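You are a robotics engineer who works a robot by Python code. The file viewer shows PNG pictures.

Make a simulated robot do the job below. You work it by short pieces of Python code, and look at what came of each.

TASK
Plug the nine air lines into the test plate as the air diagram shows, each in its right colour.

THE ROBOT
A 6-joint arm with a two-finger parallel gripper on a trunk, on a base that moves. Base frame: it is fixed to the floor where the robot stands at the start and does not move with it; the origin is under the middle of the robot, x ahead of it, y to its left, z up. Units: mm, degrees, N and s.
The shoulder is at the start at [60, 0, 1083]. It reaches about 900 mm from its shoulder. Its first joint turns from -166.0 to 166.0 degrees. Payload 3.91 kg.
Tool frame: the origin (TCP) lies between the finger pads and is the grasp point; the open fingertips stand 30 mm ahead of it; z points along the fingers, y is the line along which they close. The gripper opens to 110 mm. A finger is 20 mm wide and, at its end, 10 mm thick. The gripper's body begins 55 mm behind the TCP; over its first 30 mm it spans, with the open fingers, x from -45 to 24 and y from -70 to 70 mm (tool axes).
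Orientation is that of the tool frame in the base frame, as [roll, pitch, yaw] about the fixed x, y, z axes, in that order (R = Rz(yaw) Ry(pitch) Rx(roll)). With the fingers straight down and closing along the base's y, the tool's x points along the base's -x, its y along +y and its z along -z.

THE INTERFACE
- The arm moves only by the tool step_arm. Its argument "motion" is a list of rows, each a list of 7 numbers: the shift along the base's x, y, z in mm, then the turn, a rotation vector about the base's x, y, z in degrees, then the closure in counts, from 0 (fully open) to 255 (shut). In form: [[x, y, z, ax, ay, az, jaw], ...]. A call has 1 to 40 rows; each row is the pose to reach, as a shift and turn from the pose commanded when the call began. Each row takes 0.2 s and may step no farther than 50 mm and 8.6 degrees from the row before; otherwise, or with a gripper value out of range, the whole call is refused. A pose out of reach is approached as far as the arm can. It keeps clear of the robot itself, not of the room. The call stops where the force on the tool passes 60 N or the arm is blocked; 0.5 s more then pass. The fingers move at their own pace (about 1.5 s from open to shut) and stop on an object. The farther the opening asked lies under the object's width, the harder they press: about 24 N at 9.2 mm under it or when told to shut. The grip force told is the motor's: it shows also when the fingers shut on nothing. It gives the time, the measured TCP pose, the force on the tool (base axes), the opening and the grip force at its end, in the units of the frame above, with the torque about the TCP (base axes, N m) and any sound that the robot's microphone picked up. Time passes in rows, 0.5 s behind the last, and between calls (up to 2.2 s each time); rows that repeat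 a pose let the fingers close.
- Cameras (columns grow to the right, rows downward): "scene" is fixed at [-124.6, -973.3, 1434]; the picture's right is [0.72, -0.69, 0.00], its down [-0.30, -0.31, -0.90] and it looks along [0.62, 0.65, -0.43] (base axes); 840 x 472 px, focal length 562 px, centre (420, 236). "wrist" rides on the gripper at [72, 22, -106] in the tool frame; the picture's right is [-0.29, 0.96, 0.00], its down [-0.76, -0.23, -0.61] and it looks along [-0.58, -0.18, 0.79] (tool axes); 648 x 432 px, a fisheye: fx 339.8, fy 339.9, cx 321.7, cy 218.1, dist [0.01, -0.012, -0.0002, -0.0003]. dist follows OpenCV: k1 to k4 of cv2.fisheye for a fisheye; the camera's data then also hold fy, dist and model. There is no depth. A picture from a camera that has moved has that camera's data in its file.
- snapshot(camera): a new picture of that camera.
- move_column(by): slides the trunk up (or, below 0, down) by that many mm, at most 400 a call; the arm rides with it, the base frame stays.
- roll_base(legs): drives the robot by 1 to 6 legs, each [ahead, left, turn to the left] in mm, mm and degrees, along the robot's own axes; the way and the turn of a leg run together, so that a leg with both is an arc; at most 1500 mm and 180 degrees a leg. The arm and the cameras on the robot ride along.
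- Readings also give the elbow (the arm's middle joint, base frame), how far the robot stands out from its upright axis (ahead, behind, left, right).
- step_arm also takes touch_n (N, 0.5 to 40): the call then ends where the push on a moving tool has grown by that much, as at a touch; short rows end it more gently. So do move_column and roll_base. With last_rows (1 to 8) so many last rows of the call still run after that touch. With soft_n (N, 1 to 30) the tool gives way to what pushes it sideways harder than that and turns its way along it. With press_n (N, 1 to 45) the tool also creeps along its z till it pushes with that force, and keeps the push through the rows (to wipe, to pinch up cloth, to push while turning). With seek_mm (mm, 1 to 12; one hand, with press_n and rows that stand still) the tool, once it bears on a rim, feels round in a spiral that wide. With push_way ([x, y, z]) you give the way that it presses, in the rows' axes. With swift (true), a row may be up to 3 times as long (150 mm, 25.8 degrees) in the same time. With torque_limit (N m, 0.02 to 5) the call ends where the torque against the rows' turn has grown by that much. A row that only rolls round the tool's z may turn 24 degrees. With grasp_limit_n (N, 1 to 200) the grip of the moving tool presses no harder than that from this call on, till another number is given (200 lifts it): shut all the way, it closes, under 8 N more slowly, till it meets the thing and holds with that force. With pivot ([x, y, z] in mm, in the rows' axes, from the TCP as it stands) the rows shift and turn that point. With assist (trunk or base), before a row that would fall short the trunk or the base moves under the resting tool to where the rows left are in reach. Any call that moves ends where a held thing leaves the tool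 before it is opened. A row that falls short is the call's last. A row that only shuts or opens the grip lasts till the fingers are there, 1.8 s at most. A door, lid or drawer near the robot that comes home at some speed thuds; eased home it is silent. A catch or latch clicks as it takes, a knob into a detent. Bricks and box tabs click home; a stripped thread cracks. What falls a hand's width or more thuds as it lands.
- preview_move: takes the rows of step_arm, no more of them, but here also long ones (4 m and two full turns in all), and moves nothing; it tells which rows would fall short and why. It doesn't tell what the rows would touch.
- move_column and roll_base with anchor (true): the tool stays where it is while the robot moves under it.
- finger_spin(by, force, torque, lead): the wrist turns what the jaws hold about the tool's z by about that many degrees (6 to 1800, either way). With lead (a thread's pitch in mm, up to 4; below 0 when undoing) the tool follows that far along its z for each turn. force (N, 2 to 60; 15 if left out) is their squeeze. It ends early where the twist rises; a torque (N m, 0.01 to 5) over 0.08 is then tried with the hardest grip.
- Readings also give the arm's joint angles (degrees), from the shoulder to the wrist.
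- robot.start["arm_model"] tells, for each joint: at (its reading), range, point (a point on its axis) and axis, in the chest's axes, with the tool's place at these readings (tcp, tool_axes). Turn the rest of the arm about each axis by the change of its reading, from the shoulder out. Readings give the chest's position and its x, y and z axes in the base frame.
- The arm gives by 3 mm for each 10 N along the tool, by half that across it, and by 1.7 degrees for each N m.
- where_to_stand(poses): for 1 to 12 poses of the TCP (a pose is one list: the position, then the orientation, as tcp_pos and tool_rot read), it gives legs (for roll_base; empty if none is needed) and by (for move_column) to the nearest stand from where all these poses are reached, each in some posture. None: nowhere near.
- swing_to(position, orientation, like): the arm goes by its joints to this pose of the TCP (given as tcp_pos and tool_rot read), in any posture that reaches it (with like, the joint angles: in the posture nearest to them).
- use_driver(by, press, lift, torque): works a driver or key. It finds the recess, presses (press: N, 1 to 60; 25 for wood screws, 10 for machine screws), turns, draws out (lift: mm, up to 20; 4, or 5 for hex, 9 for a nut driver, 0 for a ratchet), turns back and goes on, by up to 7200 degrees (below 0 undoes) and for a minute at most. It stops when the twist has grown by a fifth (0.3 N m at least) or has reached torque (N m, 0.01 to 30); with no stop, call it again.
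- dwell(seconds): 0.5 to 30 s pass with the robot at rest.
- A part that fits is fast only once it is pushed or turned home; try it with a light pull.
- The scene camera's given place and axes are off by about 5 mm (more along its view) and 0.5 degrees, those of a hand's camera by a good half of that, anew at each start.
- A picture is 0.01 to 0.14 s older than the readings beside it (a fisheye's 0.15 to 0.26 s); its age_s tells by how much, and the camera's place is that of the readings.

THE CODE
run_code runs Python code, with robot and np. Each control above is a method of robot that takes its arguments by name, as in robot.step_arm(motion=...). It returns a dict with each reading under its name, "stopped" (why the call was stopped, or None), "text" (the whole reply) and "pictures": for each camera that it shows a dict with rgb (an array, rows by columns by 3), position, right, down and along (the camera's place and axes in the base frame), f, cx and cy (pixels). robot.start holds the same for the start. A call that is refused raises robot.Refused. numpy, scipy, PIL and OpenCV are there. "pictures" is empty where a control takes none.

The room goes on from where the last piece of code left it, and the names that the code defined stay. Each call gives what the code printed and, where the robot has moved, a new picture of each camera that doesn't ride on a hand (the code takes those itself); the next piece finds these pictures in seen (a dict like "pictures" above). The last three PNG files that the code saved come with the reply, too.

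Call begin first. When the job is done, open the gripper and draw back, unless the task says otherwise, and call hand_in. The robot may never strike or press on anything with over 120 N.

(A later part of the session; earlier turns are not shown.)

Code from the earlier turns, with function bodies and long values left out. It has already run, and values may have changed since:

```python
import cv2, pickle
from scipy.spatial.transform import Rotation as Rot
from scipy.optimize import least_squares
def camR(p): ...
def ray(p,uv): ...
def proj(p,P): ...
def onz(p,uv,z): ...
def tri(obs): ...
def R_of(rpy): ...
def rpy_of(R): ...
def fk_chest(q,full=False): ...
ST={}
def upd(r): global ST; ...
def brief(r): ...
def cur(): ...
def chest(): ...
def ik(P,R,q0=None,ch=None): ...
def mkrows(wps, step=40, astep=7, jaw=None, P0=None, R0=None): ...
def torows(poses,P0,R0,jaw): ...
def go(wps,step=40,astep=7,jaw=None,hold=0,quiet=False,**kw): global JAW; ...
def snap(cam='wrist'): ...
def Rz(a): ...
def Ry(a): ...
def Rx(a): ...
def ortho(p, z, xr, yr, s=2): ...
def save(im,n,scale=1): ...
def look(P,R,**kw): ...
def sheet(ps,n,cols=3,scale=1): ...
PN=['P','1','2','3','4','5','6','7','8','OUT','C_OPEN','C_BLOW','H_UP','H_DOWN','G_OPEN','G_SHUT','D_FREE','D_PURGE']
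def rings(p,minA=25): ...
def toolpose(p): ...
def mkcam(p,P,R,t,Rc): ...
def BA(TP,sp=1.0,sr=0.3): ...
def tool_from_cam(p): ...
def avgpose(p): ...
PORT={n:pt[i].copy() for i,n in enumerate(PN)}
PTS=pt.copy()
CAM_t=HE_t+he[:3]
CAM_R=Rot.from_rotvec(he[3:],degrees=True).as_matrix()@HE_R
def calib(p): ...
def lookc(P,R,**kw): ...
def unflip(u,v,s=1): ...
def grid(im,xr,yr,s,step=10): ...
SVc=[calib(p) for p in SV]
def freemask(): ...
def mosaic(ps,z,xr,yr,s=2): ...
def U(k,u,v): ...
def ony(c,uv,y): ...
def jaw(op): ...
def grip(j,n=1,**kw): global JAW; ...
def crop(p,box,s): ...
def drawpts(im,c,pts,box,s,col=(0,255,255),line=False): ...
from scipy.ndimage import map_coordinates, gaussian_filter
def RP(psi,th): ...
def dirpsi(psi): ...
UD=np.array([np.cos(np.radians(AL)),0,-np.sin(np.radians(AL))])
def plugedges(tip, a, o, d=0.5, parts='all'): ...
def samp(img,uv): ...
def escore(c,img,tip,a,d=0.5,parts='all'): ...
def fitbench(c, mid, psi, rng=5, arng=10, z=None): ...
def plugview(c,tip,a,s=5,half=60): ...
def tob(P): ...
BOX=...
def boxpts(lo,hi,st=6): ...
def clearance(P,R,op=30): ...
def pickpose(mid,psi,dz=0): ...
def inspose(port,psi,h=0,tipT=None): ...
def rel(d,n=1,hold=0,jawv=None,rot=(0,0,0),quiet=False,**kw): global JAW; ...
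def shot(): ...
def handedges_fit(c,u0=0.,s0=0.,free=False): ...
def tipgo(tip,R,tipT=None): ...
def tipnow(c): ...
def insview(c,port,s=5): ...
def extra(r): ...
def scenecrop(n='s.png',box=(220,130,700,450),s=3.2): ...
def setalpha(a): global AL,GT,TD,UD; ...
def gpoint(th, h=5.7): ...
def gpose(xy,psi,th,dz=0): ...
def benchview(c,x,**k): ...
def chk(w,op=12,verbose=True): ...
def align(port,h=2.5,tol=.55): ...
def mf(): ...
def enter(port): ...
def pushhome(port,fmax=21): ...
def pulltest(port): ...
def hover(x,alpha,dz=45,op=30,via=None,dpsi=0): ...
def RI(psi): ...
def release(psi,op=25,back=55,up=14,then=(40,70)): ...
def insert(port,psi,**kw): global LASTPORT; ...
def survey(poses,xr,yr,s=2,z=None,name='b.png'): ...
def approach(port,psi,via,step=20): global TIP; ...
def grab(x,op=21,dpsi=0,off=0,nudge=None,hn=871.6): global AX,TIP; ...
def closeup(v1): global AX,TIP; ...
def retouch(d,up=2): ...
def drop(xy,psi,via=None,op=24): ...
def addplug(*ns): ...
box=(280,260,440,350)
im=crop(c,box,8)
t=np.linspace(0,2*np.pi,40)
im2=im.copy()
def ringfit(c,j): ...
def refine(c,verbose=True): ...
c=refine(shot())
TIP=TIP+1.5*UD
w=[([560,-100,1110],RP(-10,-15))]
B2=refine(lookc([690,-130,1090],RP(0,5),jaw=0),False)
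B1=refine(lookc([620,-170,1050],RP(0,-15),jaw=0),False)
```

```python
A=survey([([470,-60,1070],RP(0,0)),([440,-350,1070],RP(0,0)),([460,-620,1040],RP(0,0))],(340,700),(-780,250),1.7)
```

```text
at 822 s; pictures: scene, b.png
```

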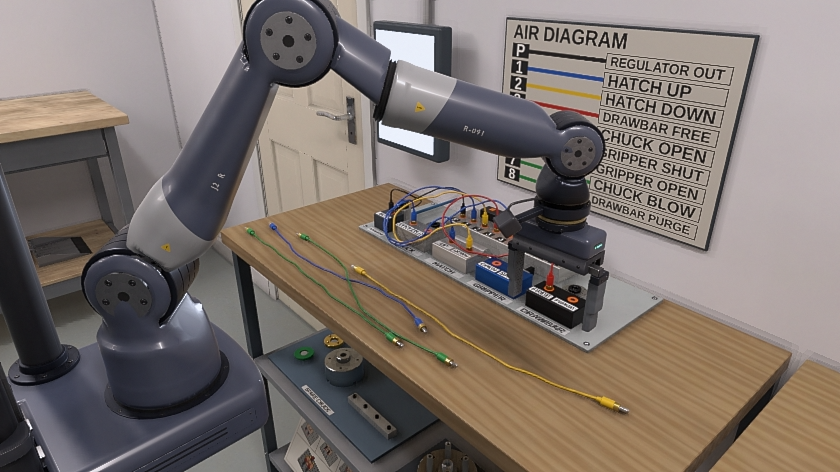

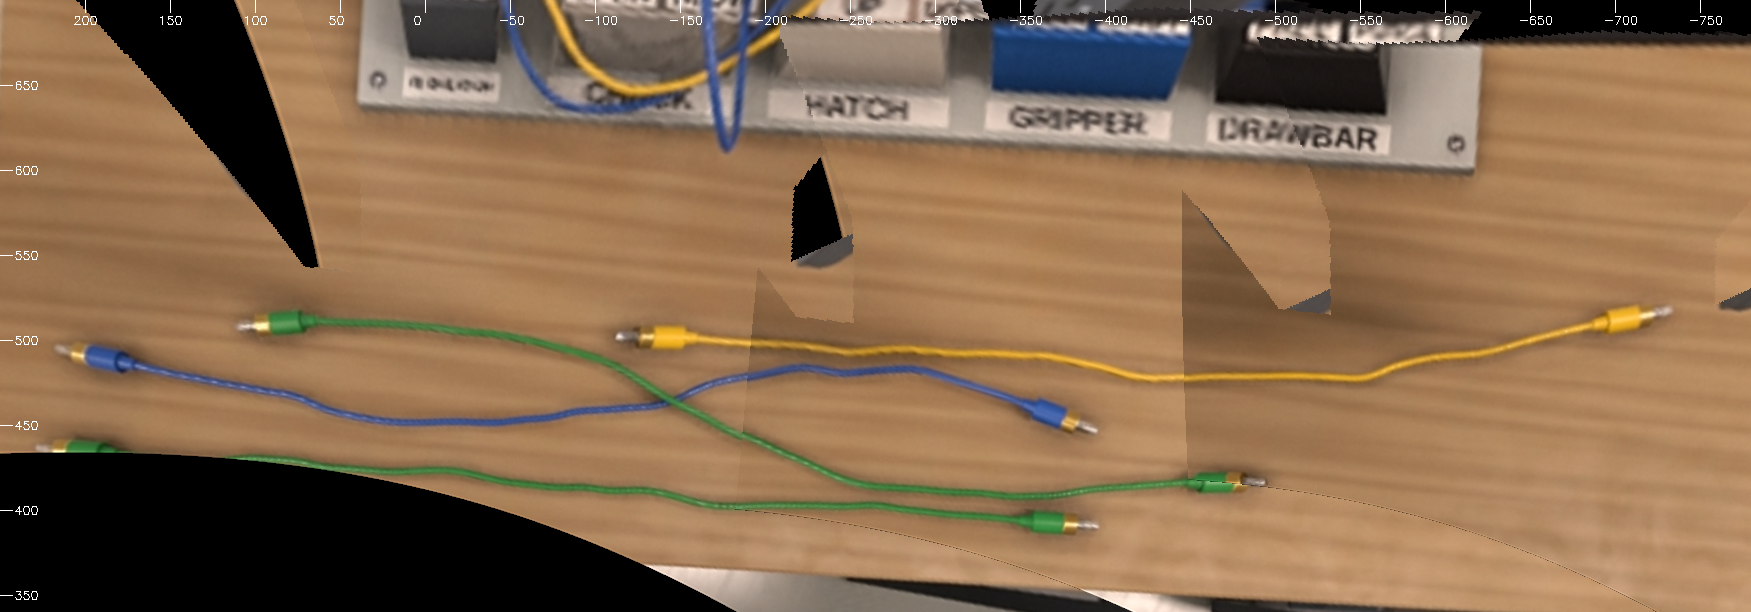

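```python
x,s=fitbench(A[0],(501,-143),-92);print(x,s)
c,x2=hover(x,50,via=[([460,-300,1080],RP(-30,5)),([480,-150,1040],RP(-70,20))])
c=grab(x2,op=20)
drop((553,45),-95)
A=survey([([510,20,1060],RP(-30,0)),([470,-470,1050],RP(0,0))],(340,700),(-700,250),1.5)
```

```text
[ 501.68 -141.76  -91.41] 5.523507741937572
ik err 0.0 max dq 6.0 q end [ 3. 45.  0. 93. 51. 56. 54.] clear (65.7, 'fing', 'bench')
hover fit [ 502.95 -141.99  -92.03] 7.043373378786194
clear [(20.7, 'fing', 'bench'), (44.1, 'body', 'bench'), (65.2, 'upper', 'bench')]
touch at [ 501.29 -142.68  866.06] [0.03 0.27 0.14] True
t 837.1 tcp [501.3, -156.4, 889.8] [-179.4, -39.8, 87.7] F [0.1, 1.0, -0.4] T [-0.02, 0.02, 0.04] open 11.8 gf 24.1 q [3.0, 50.7, 0.0, 92.9, 53.9, 52.6, 48.8]  
in hand [-0.4   0.37  0.    0.    1.41] 8.248663019793465 open 11.8
ik err 0.0 max dq 4.0 q end [-19.  56.   0.  78.  58.  44.  72.] clear (28.7, 'fing', 'bench')
down at [552.61  44.4  866.96] True
t 847.2 tcp [552.2, 31.7, 891.9] [-179.8, -40.2, 84.7] F [0.1, 0.0, 0.5] T [0.03, 0.0, -0.02] open 23.7 gf 0.0 q [-18.9, 57.0, 0.0, 77.8, 58.8, 43.7, 70.2]
at 857 s; pictures: scene, a.png, b.png
```

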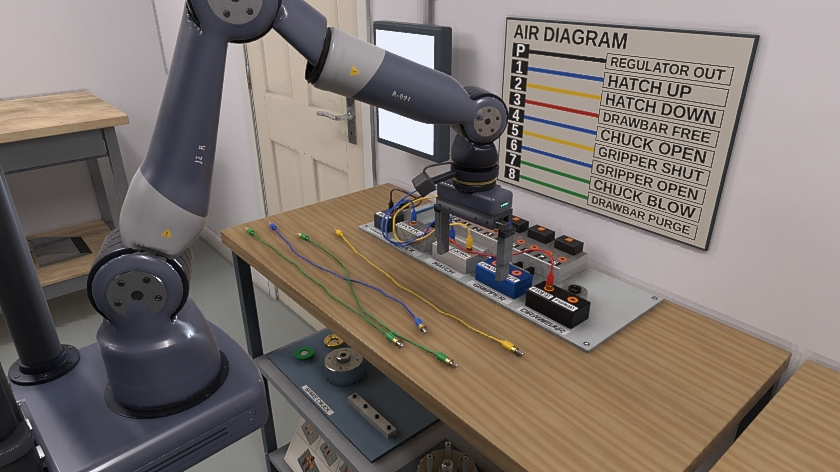

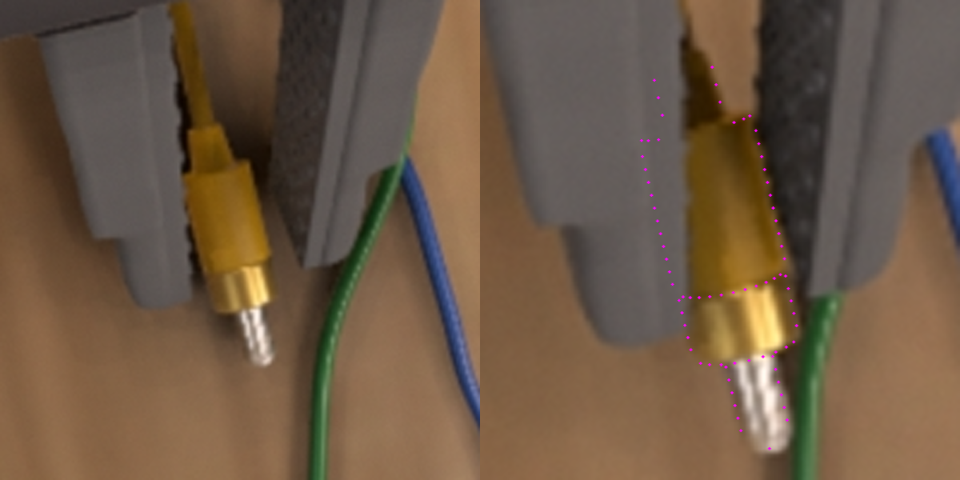

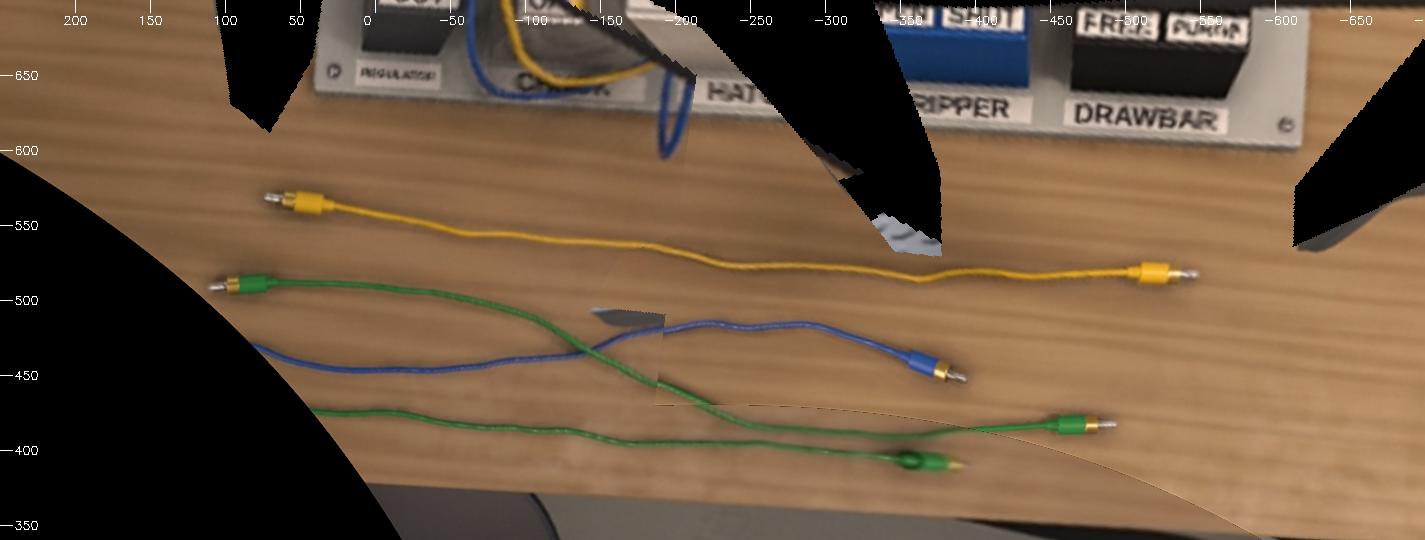

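```python
x,s=fitbench(A[1],(518,-519),88);print(x,s)
c,x2=hover(x,45,via=[([500,-520,1030],RP(55,15))])
c=grab(x2)
for psi in(5,15,25):
    P,R=tipgo(PORT['G_SHUT']+[0,0,-12],RI(psi));print(psi,clearance(P,R,25),ik(P,R))
c=approach('G_SHUT',15,[tipgo([515,-510,960],RP(84,40)),tipgo([520,-460,980],RP(55,-10)),tipgo([560,-430,950],RI(20)),tipgo([625,-418,921],RI(15))],step=15)
print(handedges_fit(c,0.,free=True)[:2])
sheet([c],'b.png',1,1.2);scenecrop(box=(330,150,600,340),s=3)
```

```text
[ 518.31 -518.28   88.75] 5.478893588909148
ik err 0.0 max dq 6.0 q end [ 11.  50.   0.  86. -60.  54. -58.] clear (62.2, 'body', 'front')
hover fit [ 517.54 -518.57   87.07] 6.218415452449169
clear [(19.2, 'fing', 'bench'), (36.9, 'body', 'bench'), (41.6, 'body', 'plate')]
touch at [ 519.1  -517.25  866.29] [-0.41 -1.02  1.22] True
t 871.2 tcp [518.1, -503.9, 889.8] [-179.7, -44.6, -93.3] F [1.3, -1.5, -0.3] T [0.01, -0.02, 0.03] open 11.6 gf 24.3 q [11.5, 55.4, 0.0, 85.0, -61.8, 51.9, -52.8]  
in hand [-0.63  0.73  0.    0.    0.56] 6.171158388321581 open 11.6
5 [(22.6, 'fing', 'front'), (39.0, 'fing', 'plugD_FREE'), (47.4, 'fing', 'mocks')] (array([ 19.83,  49.75,   0.  ,  85.16,  81.09,  17.48, -98.79]), np.float64(1.2304204723094252e-12))
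15 [(22.6, 'fing', 'front'), (35.0, 'fing', 'plugD_FREE'), (43.1, 'fing', 'mocks')] (array([ 22.78,  51.32,   0.  ,  81.73,  72.78,  26.96, -99.56]), np.float64(2.903176404733242e-13))
25 [(22.6, 'fing', 'front'), (28.9, 'fing', 'plugD_FREE'), (36.2, 'body', 'plugD_FREE')] (array([  25.18,   53.51,    0.  ,   76.98,   65.9 ,   36.5 , -101.21]), np.float64(2.0637744766408943e-13))
ik err 0.0 max dq 10.0 q end [ 23.  48.   0.  82.  67.  28. -93.] clear (43.4, 'fing', 'plugD_FREE')
rings ['5', '8', 'G_OPEN', 'G_SHUT'] dpose [-0.44  0.02 -0.29 -0.   -0.1   0.1 ] res 0.21
over G_SHUT [ 1.02 -0.4  13.37] hand [-0.64  0.68  0.    0.    0.42] 6.744101164316126 F [0.21 0.04 0.04]
(array([-0.31,  0.51, -0.87,  4.  , -0.27]), np.float64(6.865126662895333))
at 883 s; pictures: scene, a.png, b.png, s.png
```

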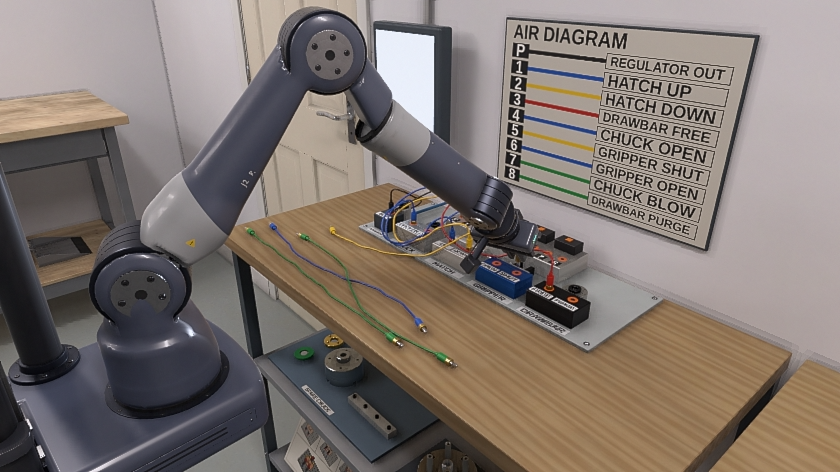

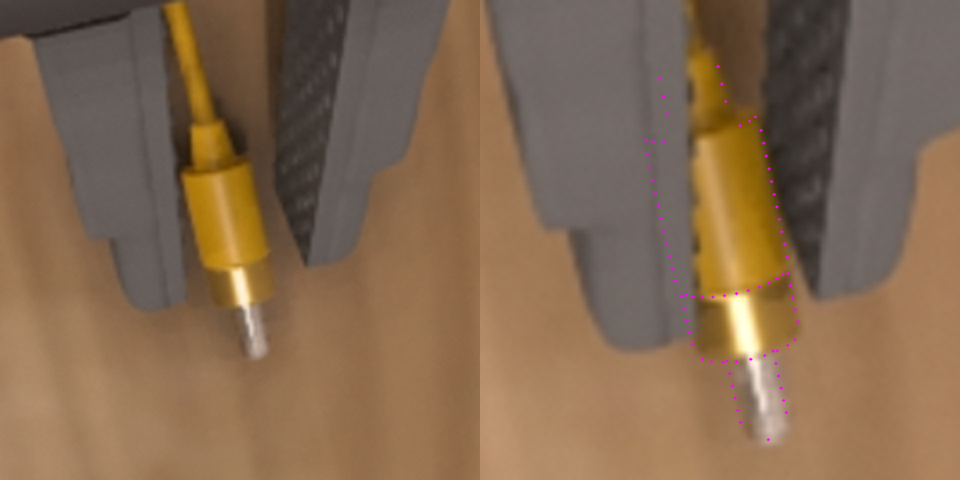

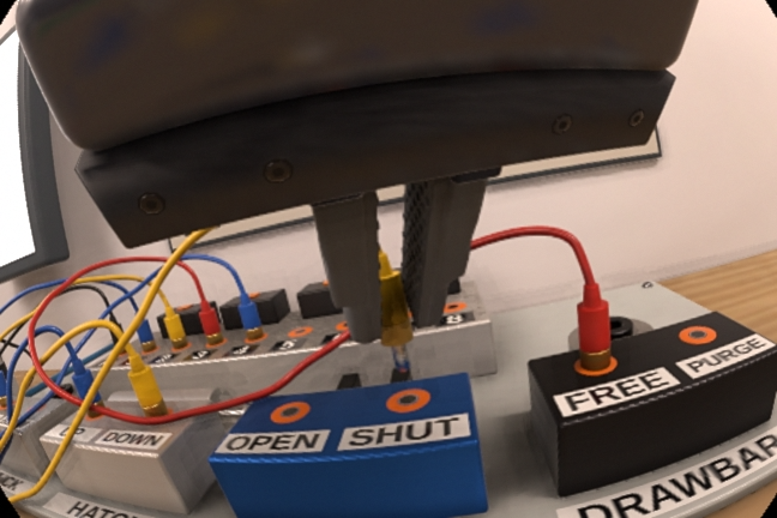

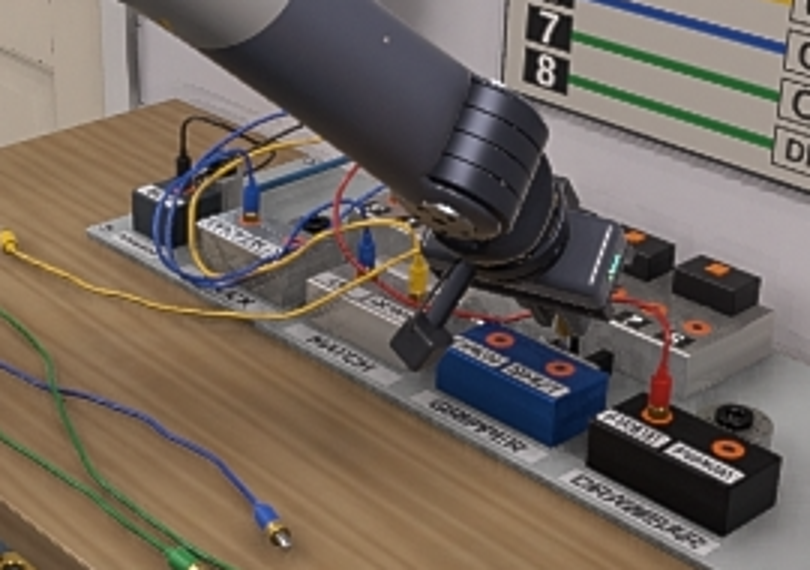

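```python
def insert(port,psi,**kw):
    global LASTPORT,TIP
    LASTPORT=port;T0=TIP.copy()
    for du in(0,1.5,-1.5):
        TIP=T0+du*UD
        c=align(port);v0=insview(c,port,3);c,e=enter(port)
        if e[2]<-3.0 or e[2]>2: break
        print('rim, retry');rel([0,0,4],n=2,hold=2,quiet=True)
    if e[2]>-3.0:
        save(np.hstack([v0,insview(c,port,3)]),'a.png');raise Exception('not in')
    c,e,sn=pushhome(port)
    if not sn:
        save(np.hstack([v0,insview(c,port,3)]),'a.png');raise Exception('no snap')
    c,e2=pulltest(port)
    if e2[2]-e[2]>1.5:
        save(np.hstack([v0,insview(c,port,3)]),'a.png');raise Exception('came out')
    addplug(port)
    v=release(psi,**kw);save(np.hstack([v0,cv2.resize(v,v0.shape[1::-1])]),'a.png')
insert('G_SHUT',15,back=48,up=20,then=(30,85))
w=[([520,-420,1100],RP(5,-15))]
if chk(w,30): go(w,quiet=True)
B1=refine(lookc([640,-330,1100],RP(0,0),jaw=0),False)
A=survey([([510,20,1060],RP(-20,0))],(430,700),(-200,250),1.5,name='c.png')
sheet([B1,A[0]],'b.png',2,1.3)
```

```text
aligned [-0.4   0.21  2.52] F [0.6, 0.6, 0.2]
t 888.0 tcp [652.8, -419.3, 946.8] [179.2, 45.2, -165.6] F [0.3, 2.7, -0.7] T [0.09, 0.04, 0.06] open 11.6 gf 23.9 q [23.1, 50.4, 0.0, 81.5, 70.6, 27.9, -96.8] STOP stopped in row 12: the force on the tool changed by as much as was asked; the commanded pose now lies on the row's line, as far along as the tool got
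entered [-1.08  0.15 -3.72] [ 0.14  1.63 -0.48]
   [ -0.51  -0.   -12.01] [-1.29  3.45  9.74] ['heard: snap']
pushed [ -0.12   0.05 -12.94] [-2.47  3.59 15.86] snap
pull [ -0.66  -0.02 -12.55] [ -1.6    2.32 -10.59]
t 903.9 tcp [652.2, -419.2, 932.3] [179.8, 45.3, -165.5] F [0.3, -0.8, 0.5] T [0.01, 0.02, 0.02] open 24.7 gf 0.1 q [23.0, 51.6, 0.0, 81.8, 74.2, 26.8, -100.8]  
ik err 0.0 max dq 14.0 q end [ 21.  25.   0.  83.   8.  59. -29.] clear (139.4, 'fing', 'plugD_FREE')
at 919 s; pictures: scene, a.png, c.png, b.png
```

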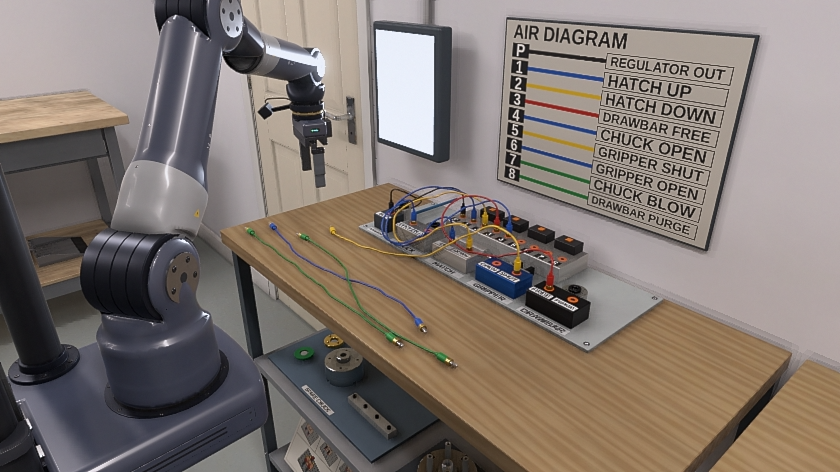

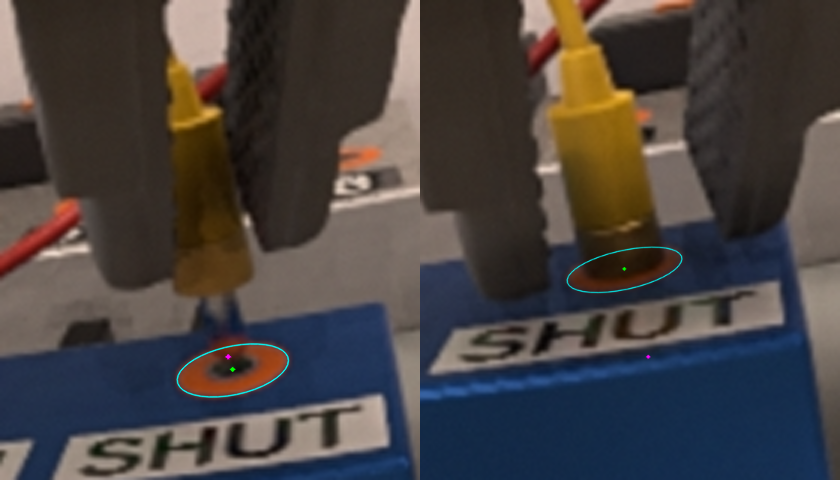

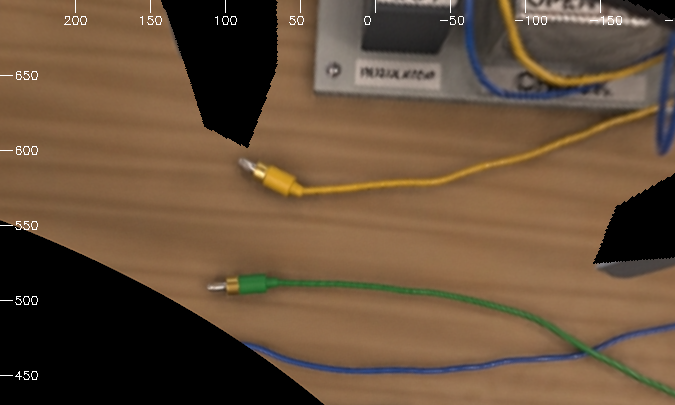

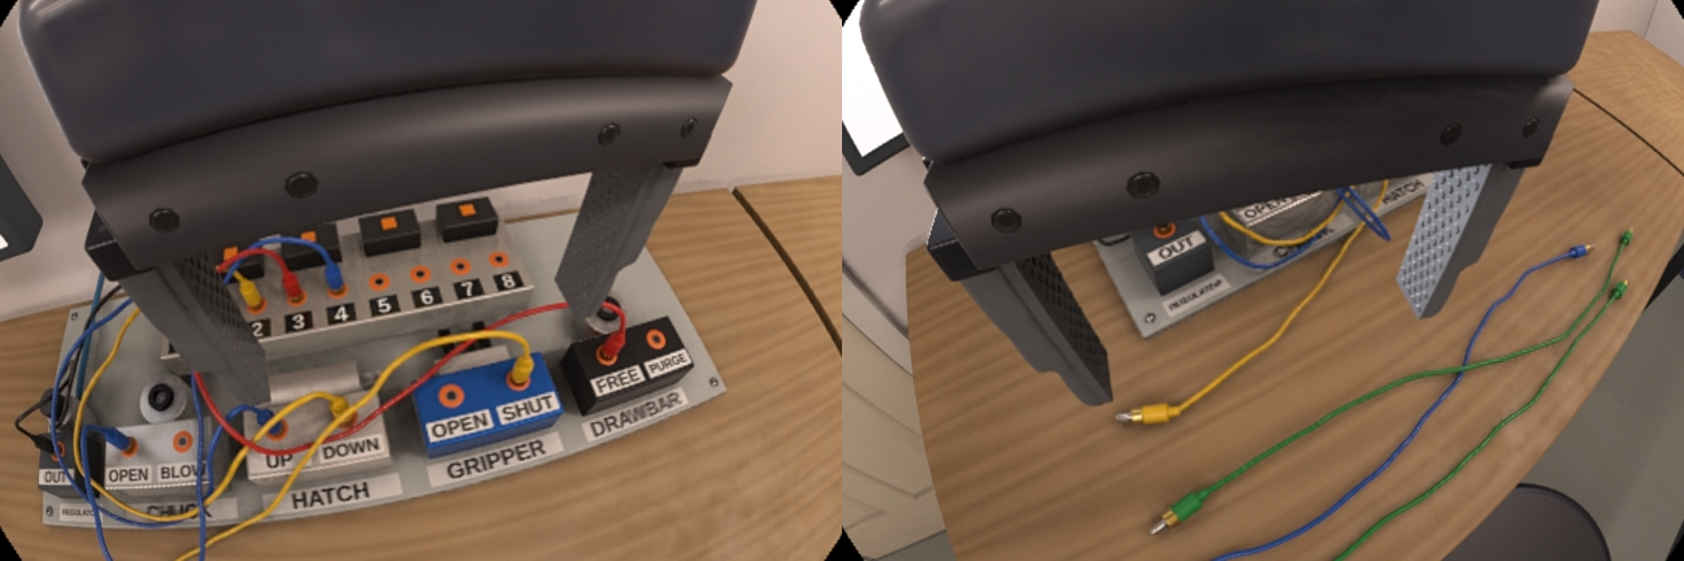

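```python
x,s=fitbench(A[0],(579,65),-118);print(x,s)
c,x2=hover(x,40,dpsi=6,via=[([540,40,1040],RP(-70,15))])
c=grab(x2,dpsi=6,op=22)
w=[tipgo([500,50,905],RP(-90,48)),tipgo([400,-70,920],RP(-50,35)),tipgo([340,-250,960],RP(-15,20)),tipgo([340,-450,990],RP(15,20)),tipgo([400,-600,995],RP(50,20))]
if chk(w):
    go(w,step=22,astep=5,hold=4);s1=snap('scene')
    w=[tipgo([520,-560,1010],RP(85,30)),tipgo([600,-480,1040],RP(75,0)),tipgo([660,-410,1050],RI(50))]
    if chk(w):
        go(w,step=20,astep=5,hold=4);s2=snap('scene');c=shot()
        save(np.hstack([s1['rgb'][140:370,340:600],s2['rgb'][140:370,340:600]]),'b.png',2.8);sheet([c],'c.png',1,1.1)
```

```text
[ 579.66   63.96 -116.33] 5.923028429057419
ik err 0.0 max dq 9.0 q end [-20.  53.   0.  83.  80.  36.  64.] clear (56.2, 'body', 'front')
hover fit [ 579.21   63.75 -116.17] 7.574662711067182
clear [(17.6, 'fing', 'bench'), (29.3, 'body', 'bench'), (35.9, 'body', 'plate')]
touch at [578.34  62.44 865.43] [ 0.04 -0.34  0.12] True
t 932.4 tcp [572.6, 48.7, 887.7] [-179.9, -50.0, 69.5] F [-0.2, 0.3, 2.1] T [0.01, 0.04, 0.02] open 11.6 gf 24.0 q [-19.8, 58.6, 0.0, 81.8, 87.4, 36.0, 56.0]  
in hand [-0.44  0.3   0.    0.    1.14] 6.585529257123989 open 11.6
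ik err 0.0 max dq 7.0 q end [ 33.  35.   0.  79. -21.  69. -75.] clear (48.4, 'fing', 'bench')
t 943.7 tcp [419.8, -577.7, 1037.6] [179.6, -20.0, -130.0] F [-0.4, -1.1, -0.9] T [0.0, -0.03, 0.0] open 11.6 gf 23.7 q [32.7, 35.5, 0.0, 78.8, -21.0, 70.0, -74.6]  
ik err 0.0 max dq 6.0 q end [ 27.  47.   0.  56.  41.  72. -88.] clear (142.1, 'fing', 'plugD_FREE')
t 949.6 tcp [647.0, -426.7, 1095.5] [179.9, 39.8, -130.3] F [0.0, -0.2, -0.7] T [-0.02, 0.01, -0.03] open 11.6 gf 24.5 q [27.5, 46.4, 0.0, 56.0, 41.1, 72.3, -88.4]
at 950 s; pictures: scene, a.png, b.png, c.png
```

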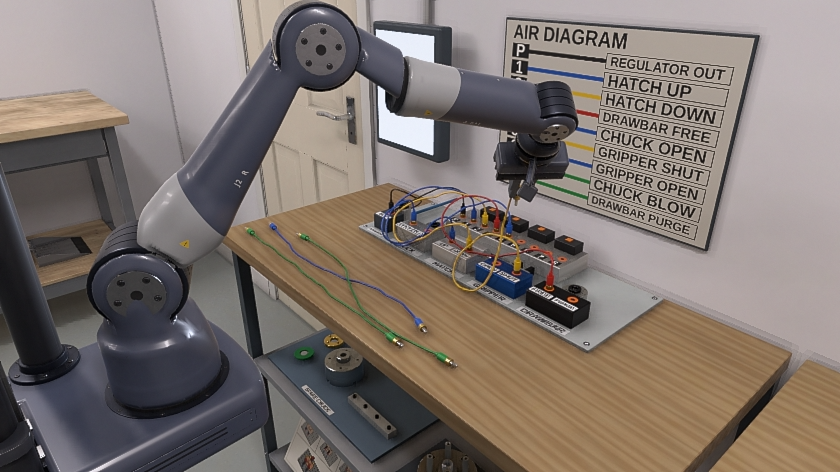

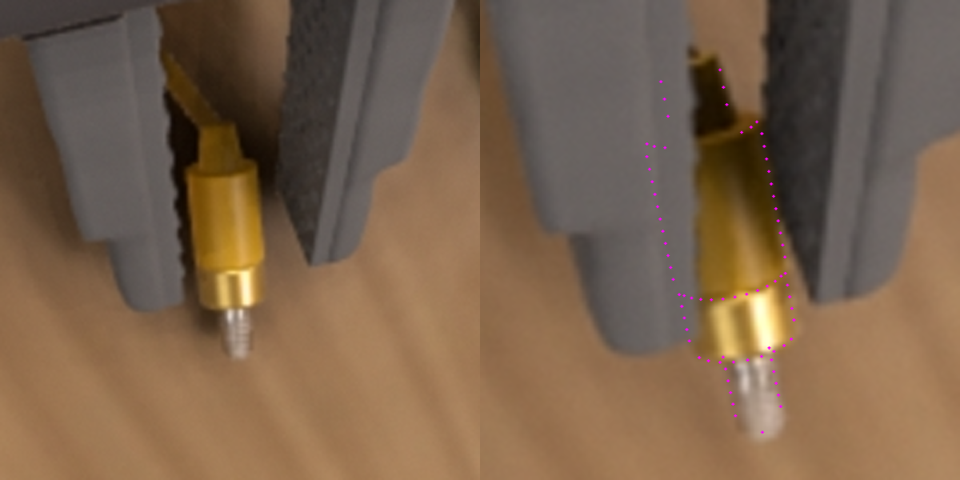

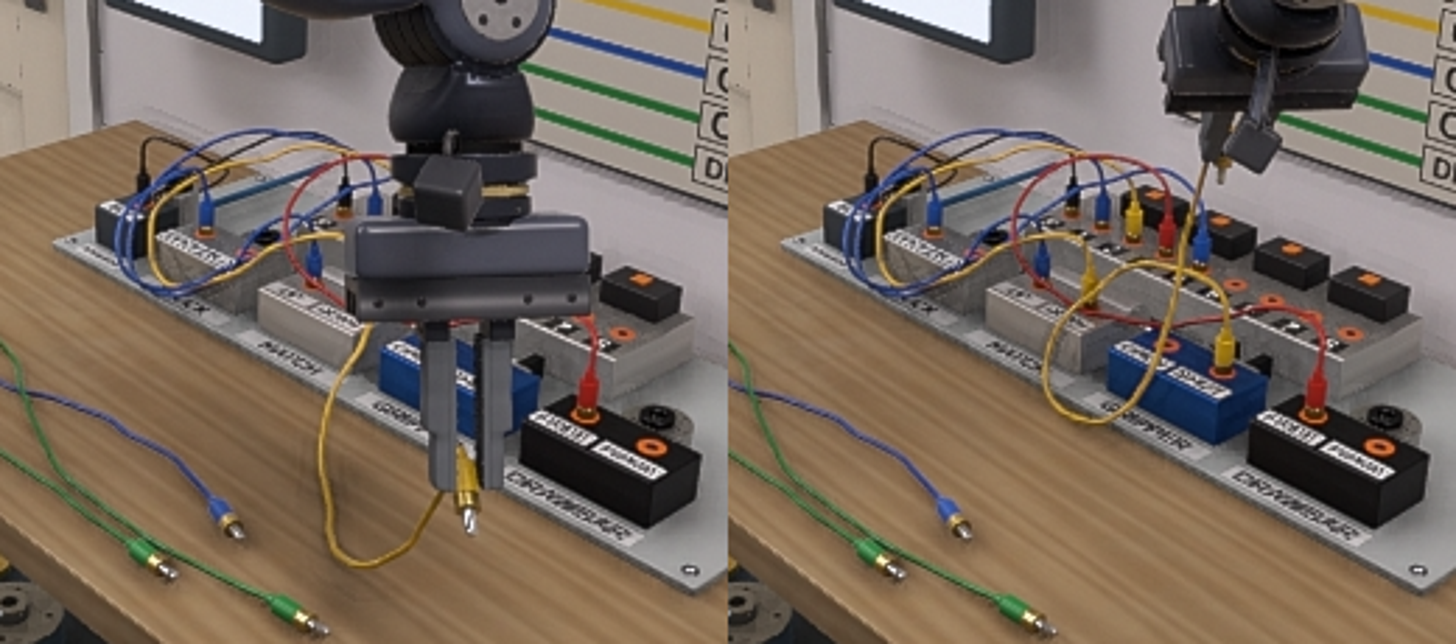

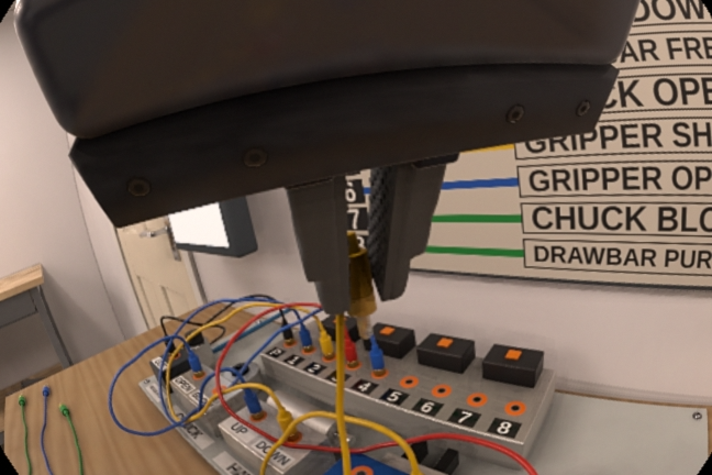

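```python
v1=crop(c,(250,140,400,340),4)
w=[tipgo([600,-450,1060],RP(30,-10)),tipgo([540,-480,1060],RP(-20,20))]
if chk(w):
    go(w,step=20,astep=5,hold=4);s2=snap('scene');c=shot()
    u=proj(s2,tipnow(c)).astype(int)
    v2=cv2.resize(s2['rgb'][u[1]-60:u[1]+100,u[0]-60:u[0]+60],None,fx=5,fy=5,interpolation=cv2.INTER_CUBIC)
    save(np.hstack([v1,crop(c,(250,140,400,340),4),v2]),'a.png')
```

```text
ik err 0.0 max dq 6.0 q end [ 23.  57.   0.  30.  -1. 113.  -4.] clear (151.7, 'fing', 'plugG_SHUT')
t 955.6 tcp [567.8, -490.3, 1104.7] [-179.7, -19.8, 160.3] F [-0.6, 0.3, -0.4] T [0.0, 0.03, 0.01] open 11.6 gf 24.2 q [23.4, 56.3, 0.0, 30.6, -1.7, 112.9, -4.2]
at 956 s; pictures: scene, a.png
```

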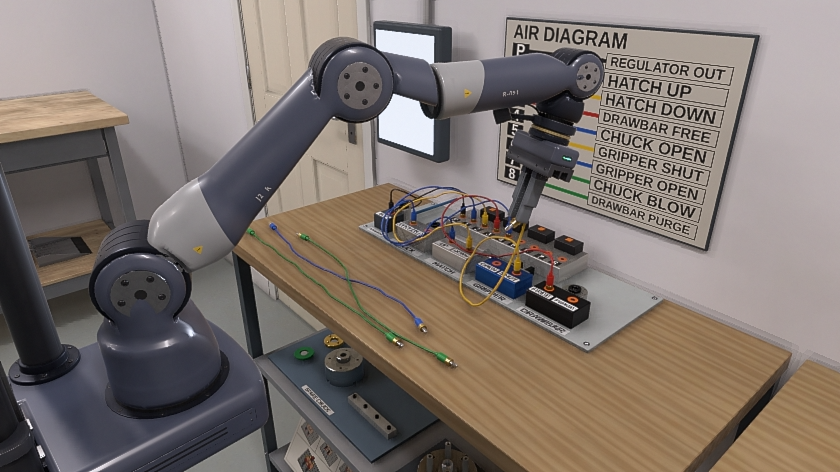

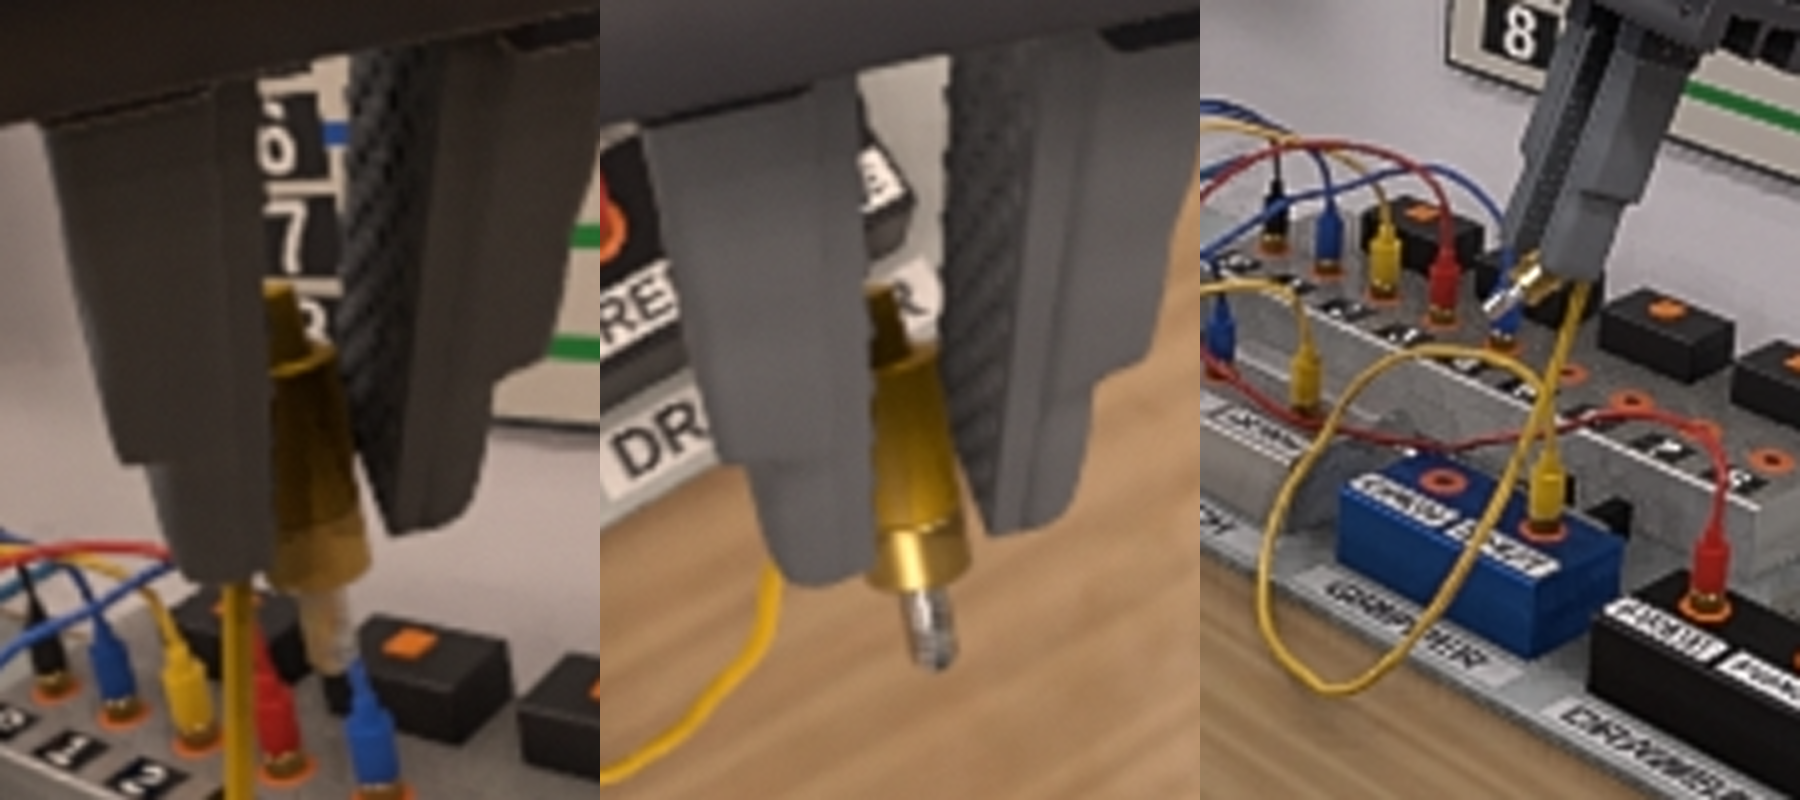

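```python
def zoomscene(s=None,half=(60,80),k=4):
    s=s or snap('scene');P,R=cur();u=proj(s,P+R@TIP).astype(int)
    u[0]=np.clip(u[0],half[0],840-half[0]);u[1]=np.clip(u[1],half[1],472-half[1])
    return cv2.resize(s['rgb'][u[1]-half[1]:u[1]+half[1],u[0]-half[0]:u[0]+half[0]],None,fx=k,fy=k,interpolation=cv2.INTER_CUBIC)
w=[tipgo([420,-400,1020],RP(-10,35)),tipgo([300,-200,960],RP(-30,50))]
if chk(w):
    go(w,step=20,astep=5,hold=4);upd(robot.dwell(seconds=2));print(mf());c=shot();v1=zoomscene(half=(100,80));v2=crop(c,(250,140,400,300),4)
    save(np.hstack([v1,v2]),'a.png')
```

```text
ik err 0.0 max dq 9.0 q end [ 5. 40.  0. 97. 19. 90. 17.] clear (110.9, 'fing', 'bench')
t 961.8 tcp [339.7, -223.4, 980.8] [179.8, -50.1, 149.9] F [-0.3, 1.2, -0.6] T [-0.01, 0.03, 0.01] open 11.6 gf 23.9 q [5.1, 40.2, 0.0, 97.3, 19.1, 89.7, 16.6]  
[-0.06 -0.03  0.09]
at 965 s; pictures: scene, a.png
```

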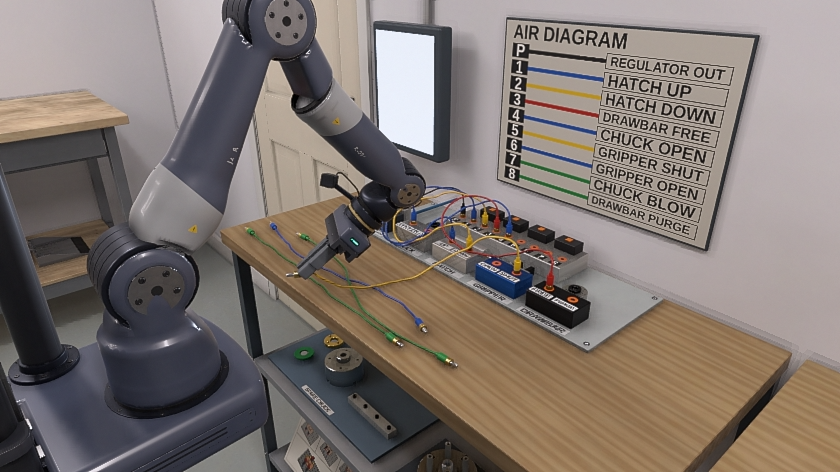

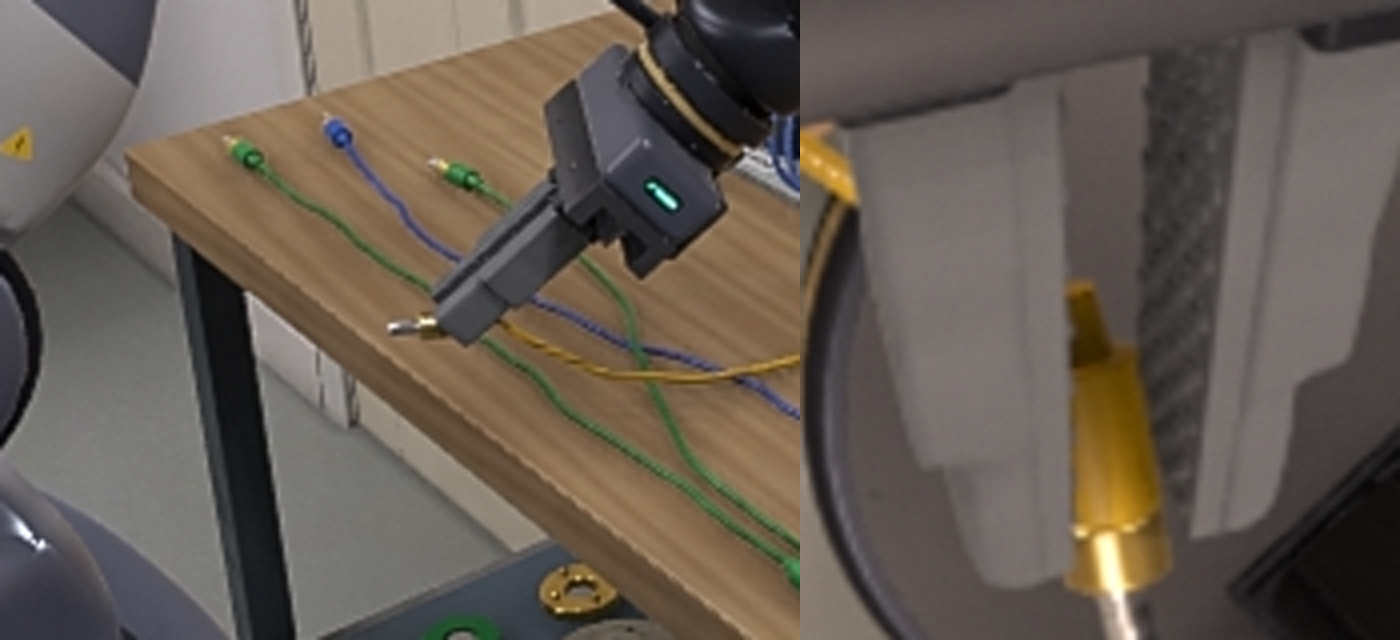

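```python
w=[tipgo([270,-230,1000],RP(-8,72))]
if chk(w):
    go(w,step=15,astep=4,hold=4);upd(robot.dwell(seconds=3));print(mf());c=shot();v1=zoomscene(half=(100,80),k=3);v2=crop(c,(250,140,400,300),3)
    w=[tipgo([380,-330,1010],RP(0,0))]
    if chk(w):
        go(w,step=15,astep=4,hold=4);c=shot()
        save(np.vstack([np.hstack([v1,v2]),np.hstack([zoomscene(half=(100,80),k=3),crop(c,(250,140,400,300),3)])]),'a.png')
```

```text
ik err 0.0 max dq 4.0 q end [ -0.  50.   0.  90.   8. 112.   6.] clear (114.0, 'fing', 'bench')
t 967.0 tcp [323.3, -239.1, 1002.1] [179.9, -71.8, 172.1] F [0.0, 0.1, 0.3] T [-0.01, -0.01, -0.01] open 11.6 gf 23.9 q [0.0, 49.7, 0.0, 89.6, 8.0, 112.1, 5.5]  
[ 0.11  0.01 -0.33]
ik err 0.0 max dq 5.0 q end [ 11.  13.   0. 104.  -0.  63. -11.] clear (127.1, 'body', 'bench')
t 975.3 tcp [391.0, -329.0, 1059.2] [-179.6, 0.0, 179.6] F [-0.1, -0.5, 0.2] T [-0.01, 0.01, 0.02] open 11.6 gf 24.1 q [10.7, 12.8, 0.0, 104.1, -0.4, 62.9, -10.3]
at 976 s; pictures: scene, a.png
```

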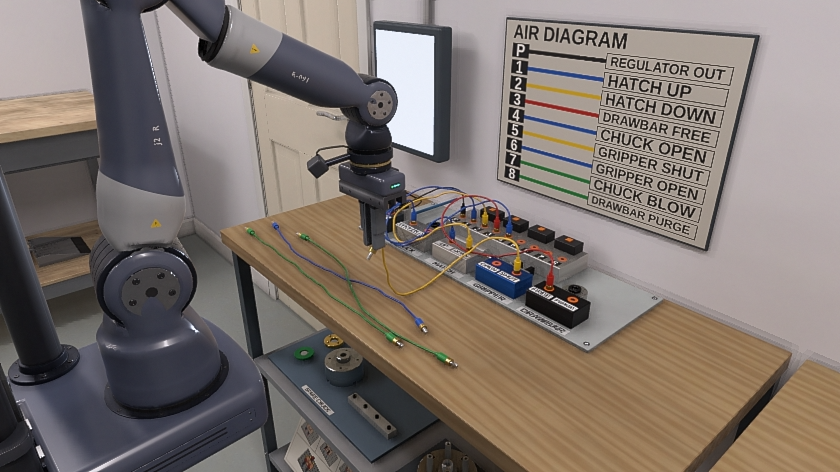

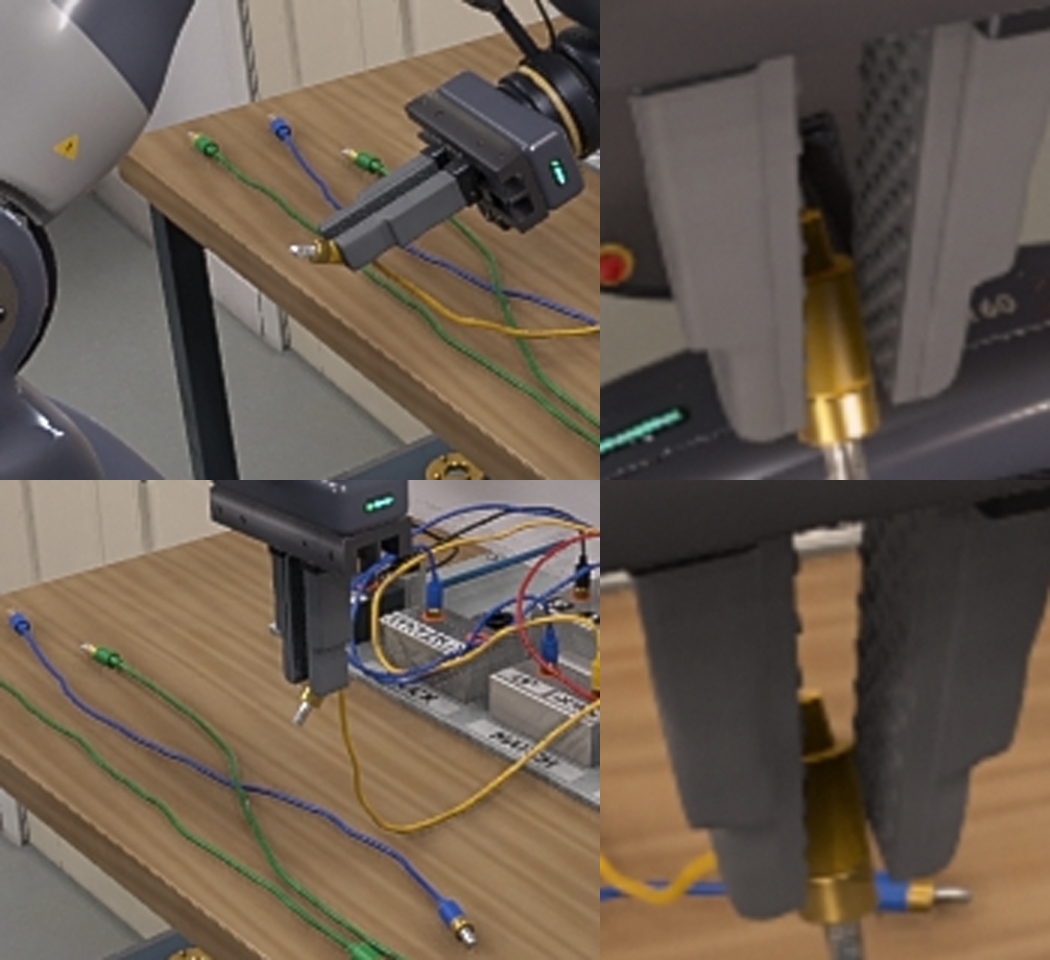

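```python
w=[tipgo([480,-330,1120],RP(35,-20)),tipgo([640,-190,1170],RI(40)),tipgo([680,-170,1090],RI(42)),tipgo([735,-250,1030],RI(46))]
if chk(w):
    go(w,step=20,astep=5,hold=4);c=shot();sheet([c],'a.png',1,1.2);scenecrop(box=(340,110,600,320),s=3.5)
```

```text
ik err 0.0 max dq 7.0 q end [  9.  49.   0.  54.  39.  58. -71.] clear (113.9, 'body', 'board')
t 983.2 tcp [721.1, -266.7, 1078.6] [179.9, 39.8, -133.8] F [-0.3, -0.9, -0.3] T [0.01, 0.0, 0.0] open 11.6 gf 24.6 q [9.7, 49.4, 0.0, 53.8, 38.6, 58.5, -71.4]
at 984 s; pictures: scene, a.png, s.png
```

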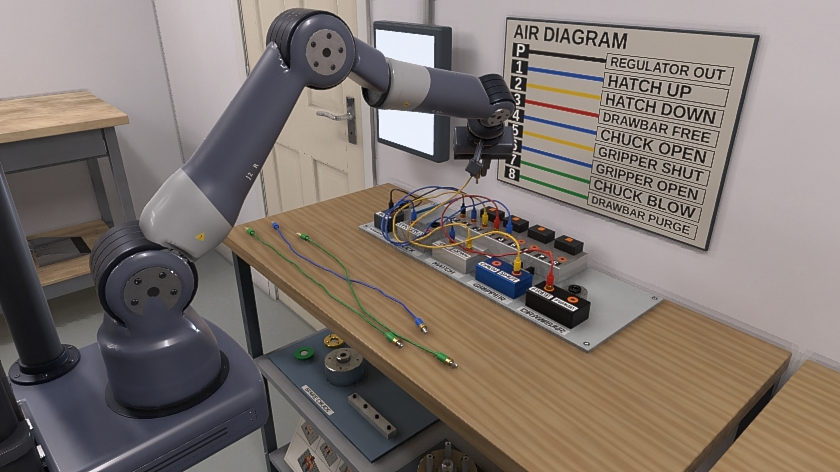

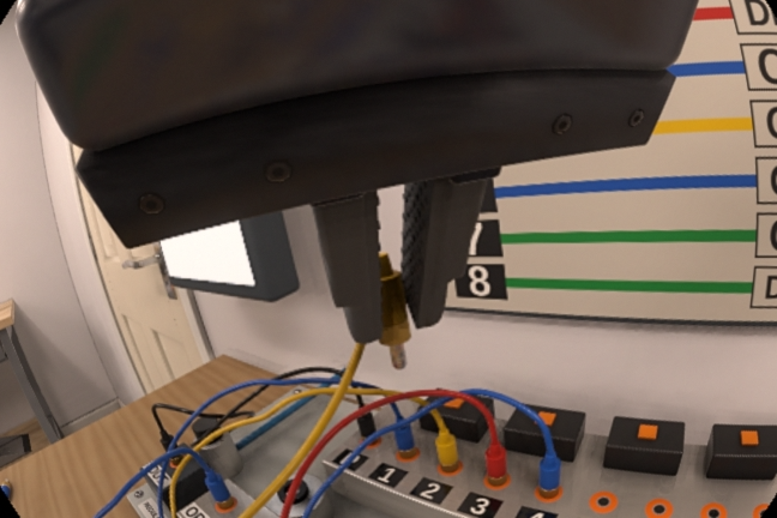

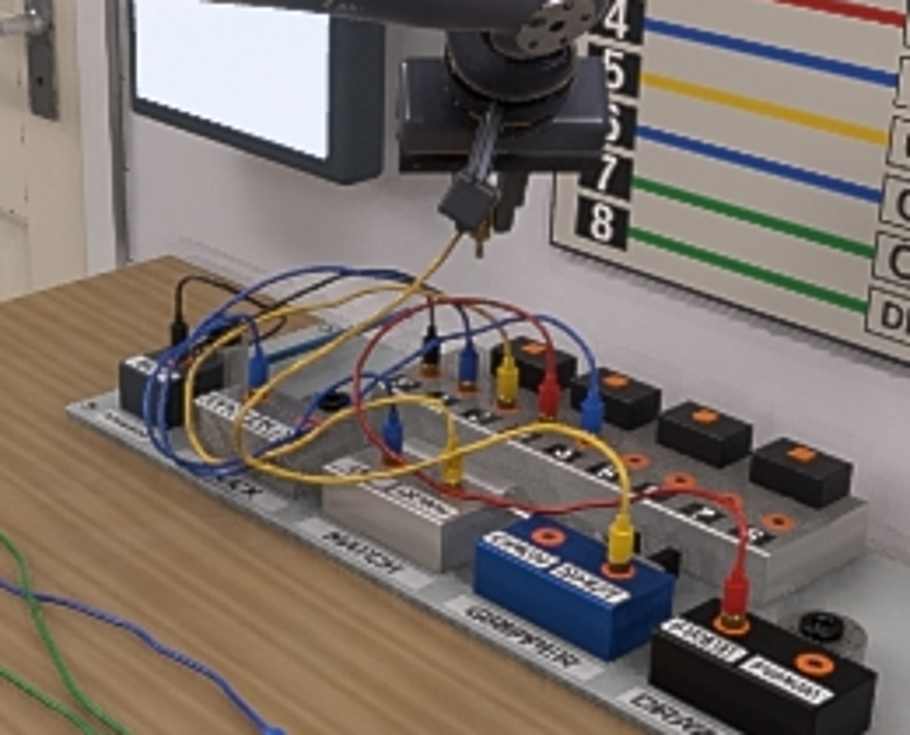

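```python
c=approach('5',46,[tipgo([775,-335,1010],RI(46)),tipgo([790,-342,960],RI(46))],step=15)
sheet([c],'a.png',1,1.2);scenecrop(box=(340,140,600,320),s=3.5)
```

```text
ik err 0.0 max dq 5.0 q end [ 16.  70.   0.  34.  40.  61. -77.] clear (31.6, 'cam', 'plugG_SHUT')
rings ['5', '6', '7', '8'] dpose [ 0.18 -0.17 -0.92  0.01 -0.   -0.01] res 0.15
over 5 [ 1.24 -1.38 11.79] hand [-0.49  0.5   0.    0.   -0.98] 5.518787134341666 F [-0.22  0.15  0.31]
at 989 s; pictures: scene, a.png, s.png
```

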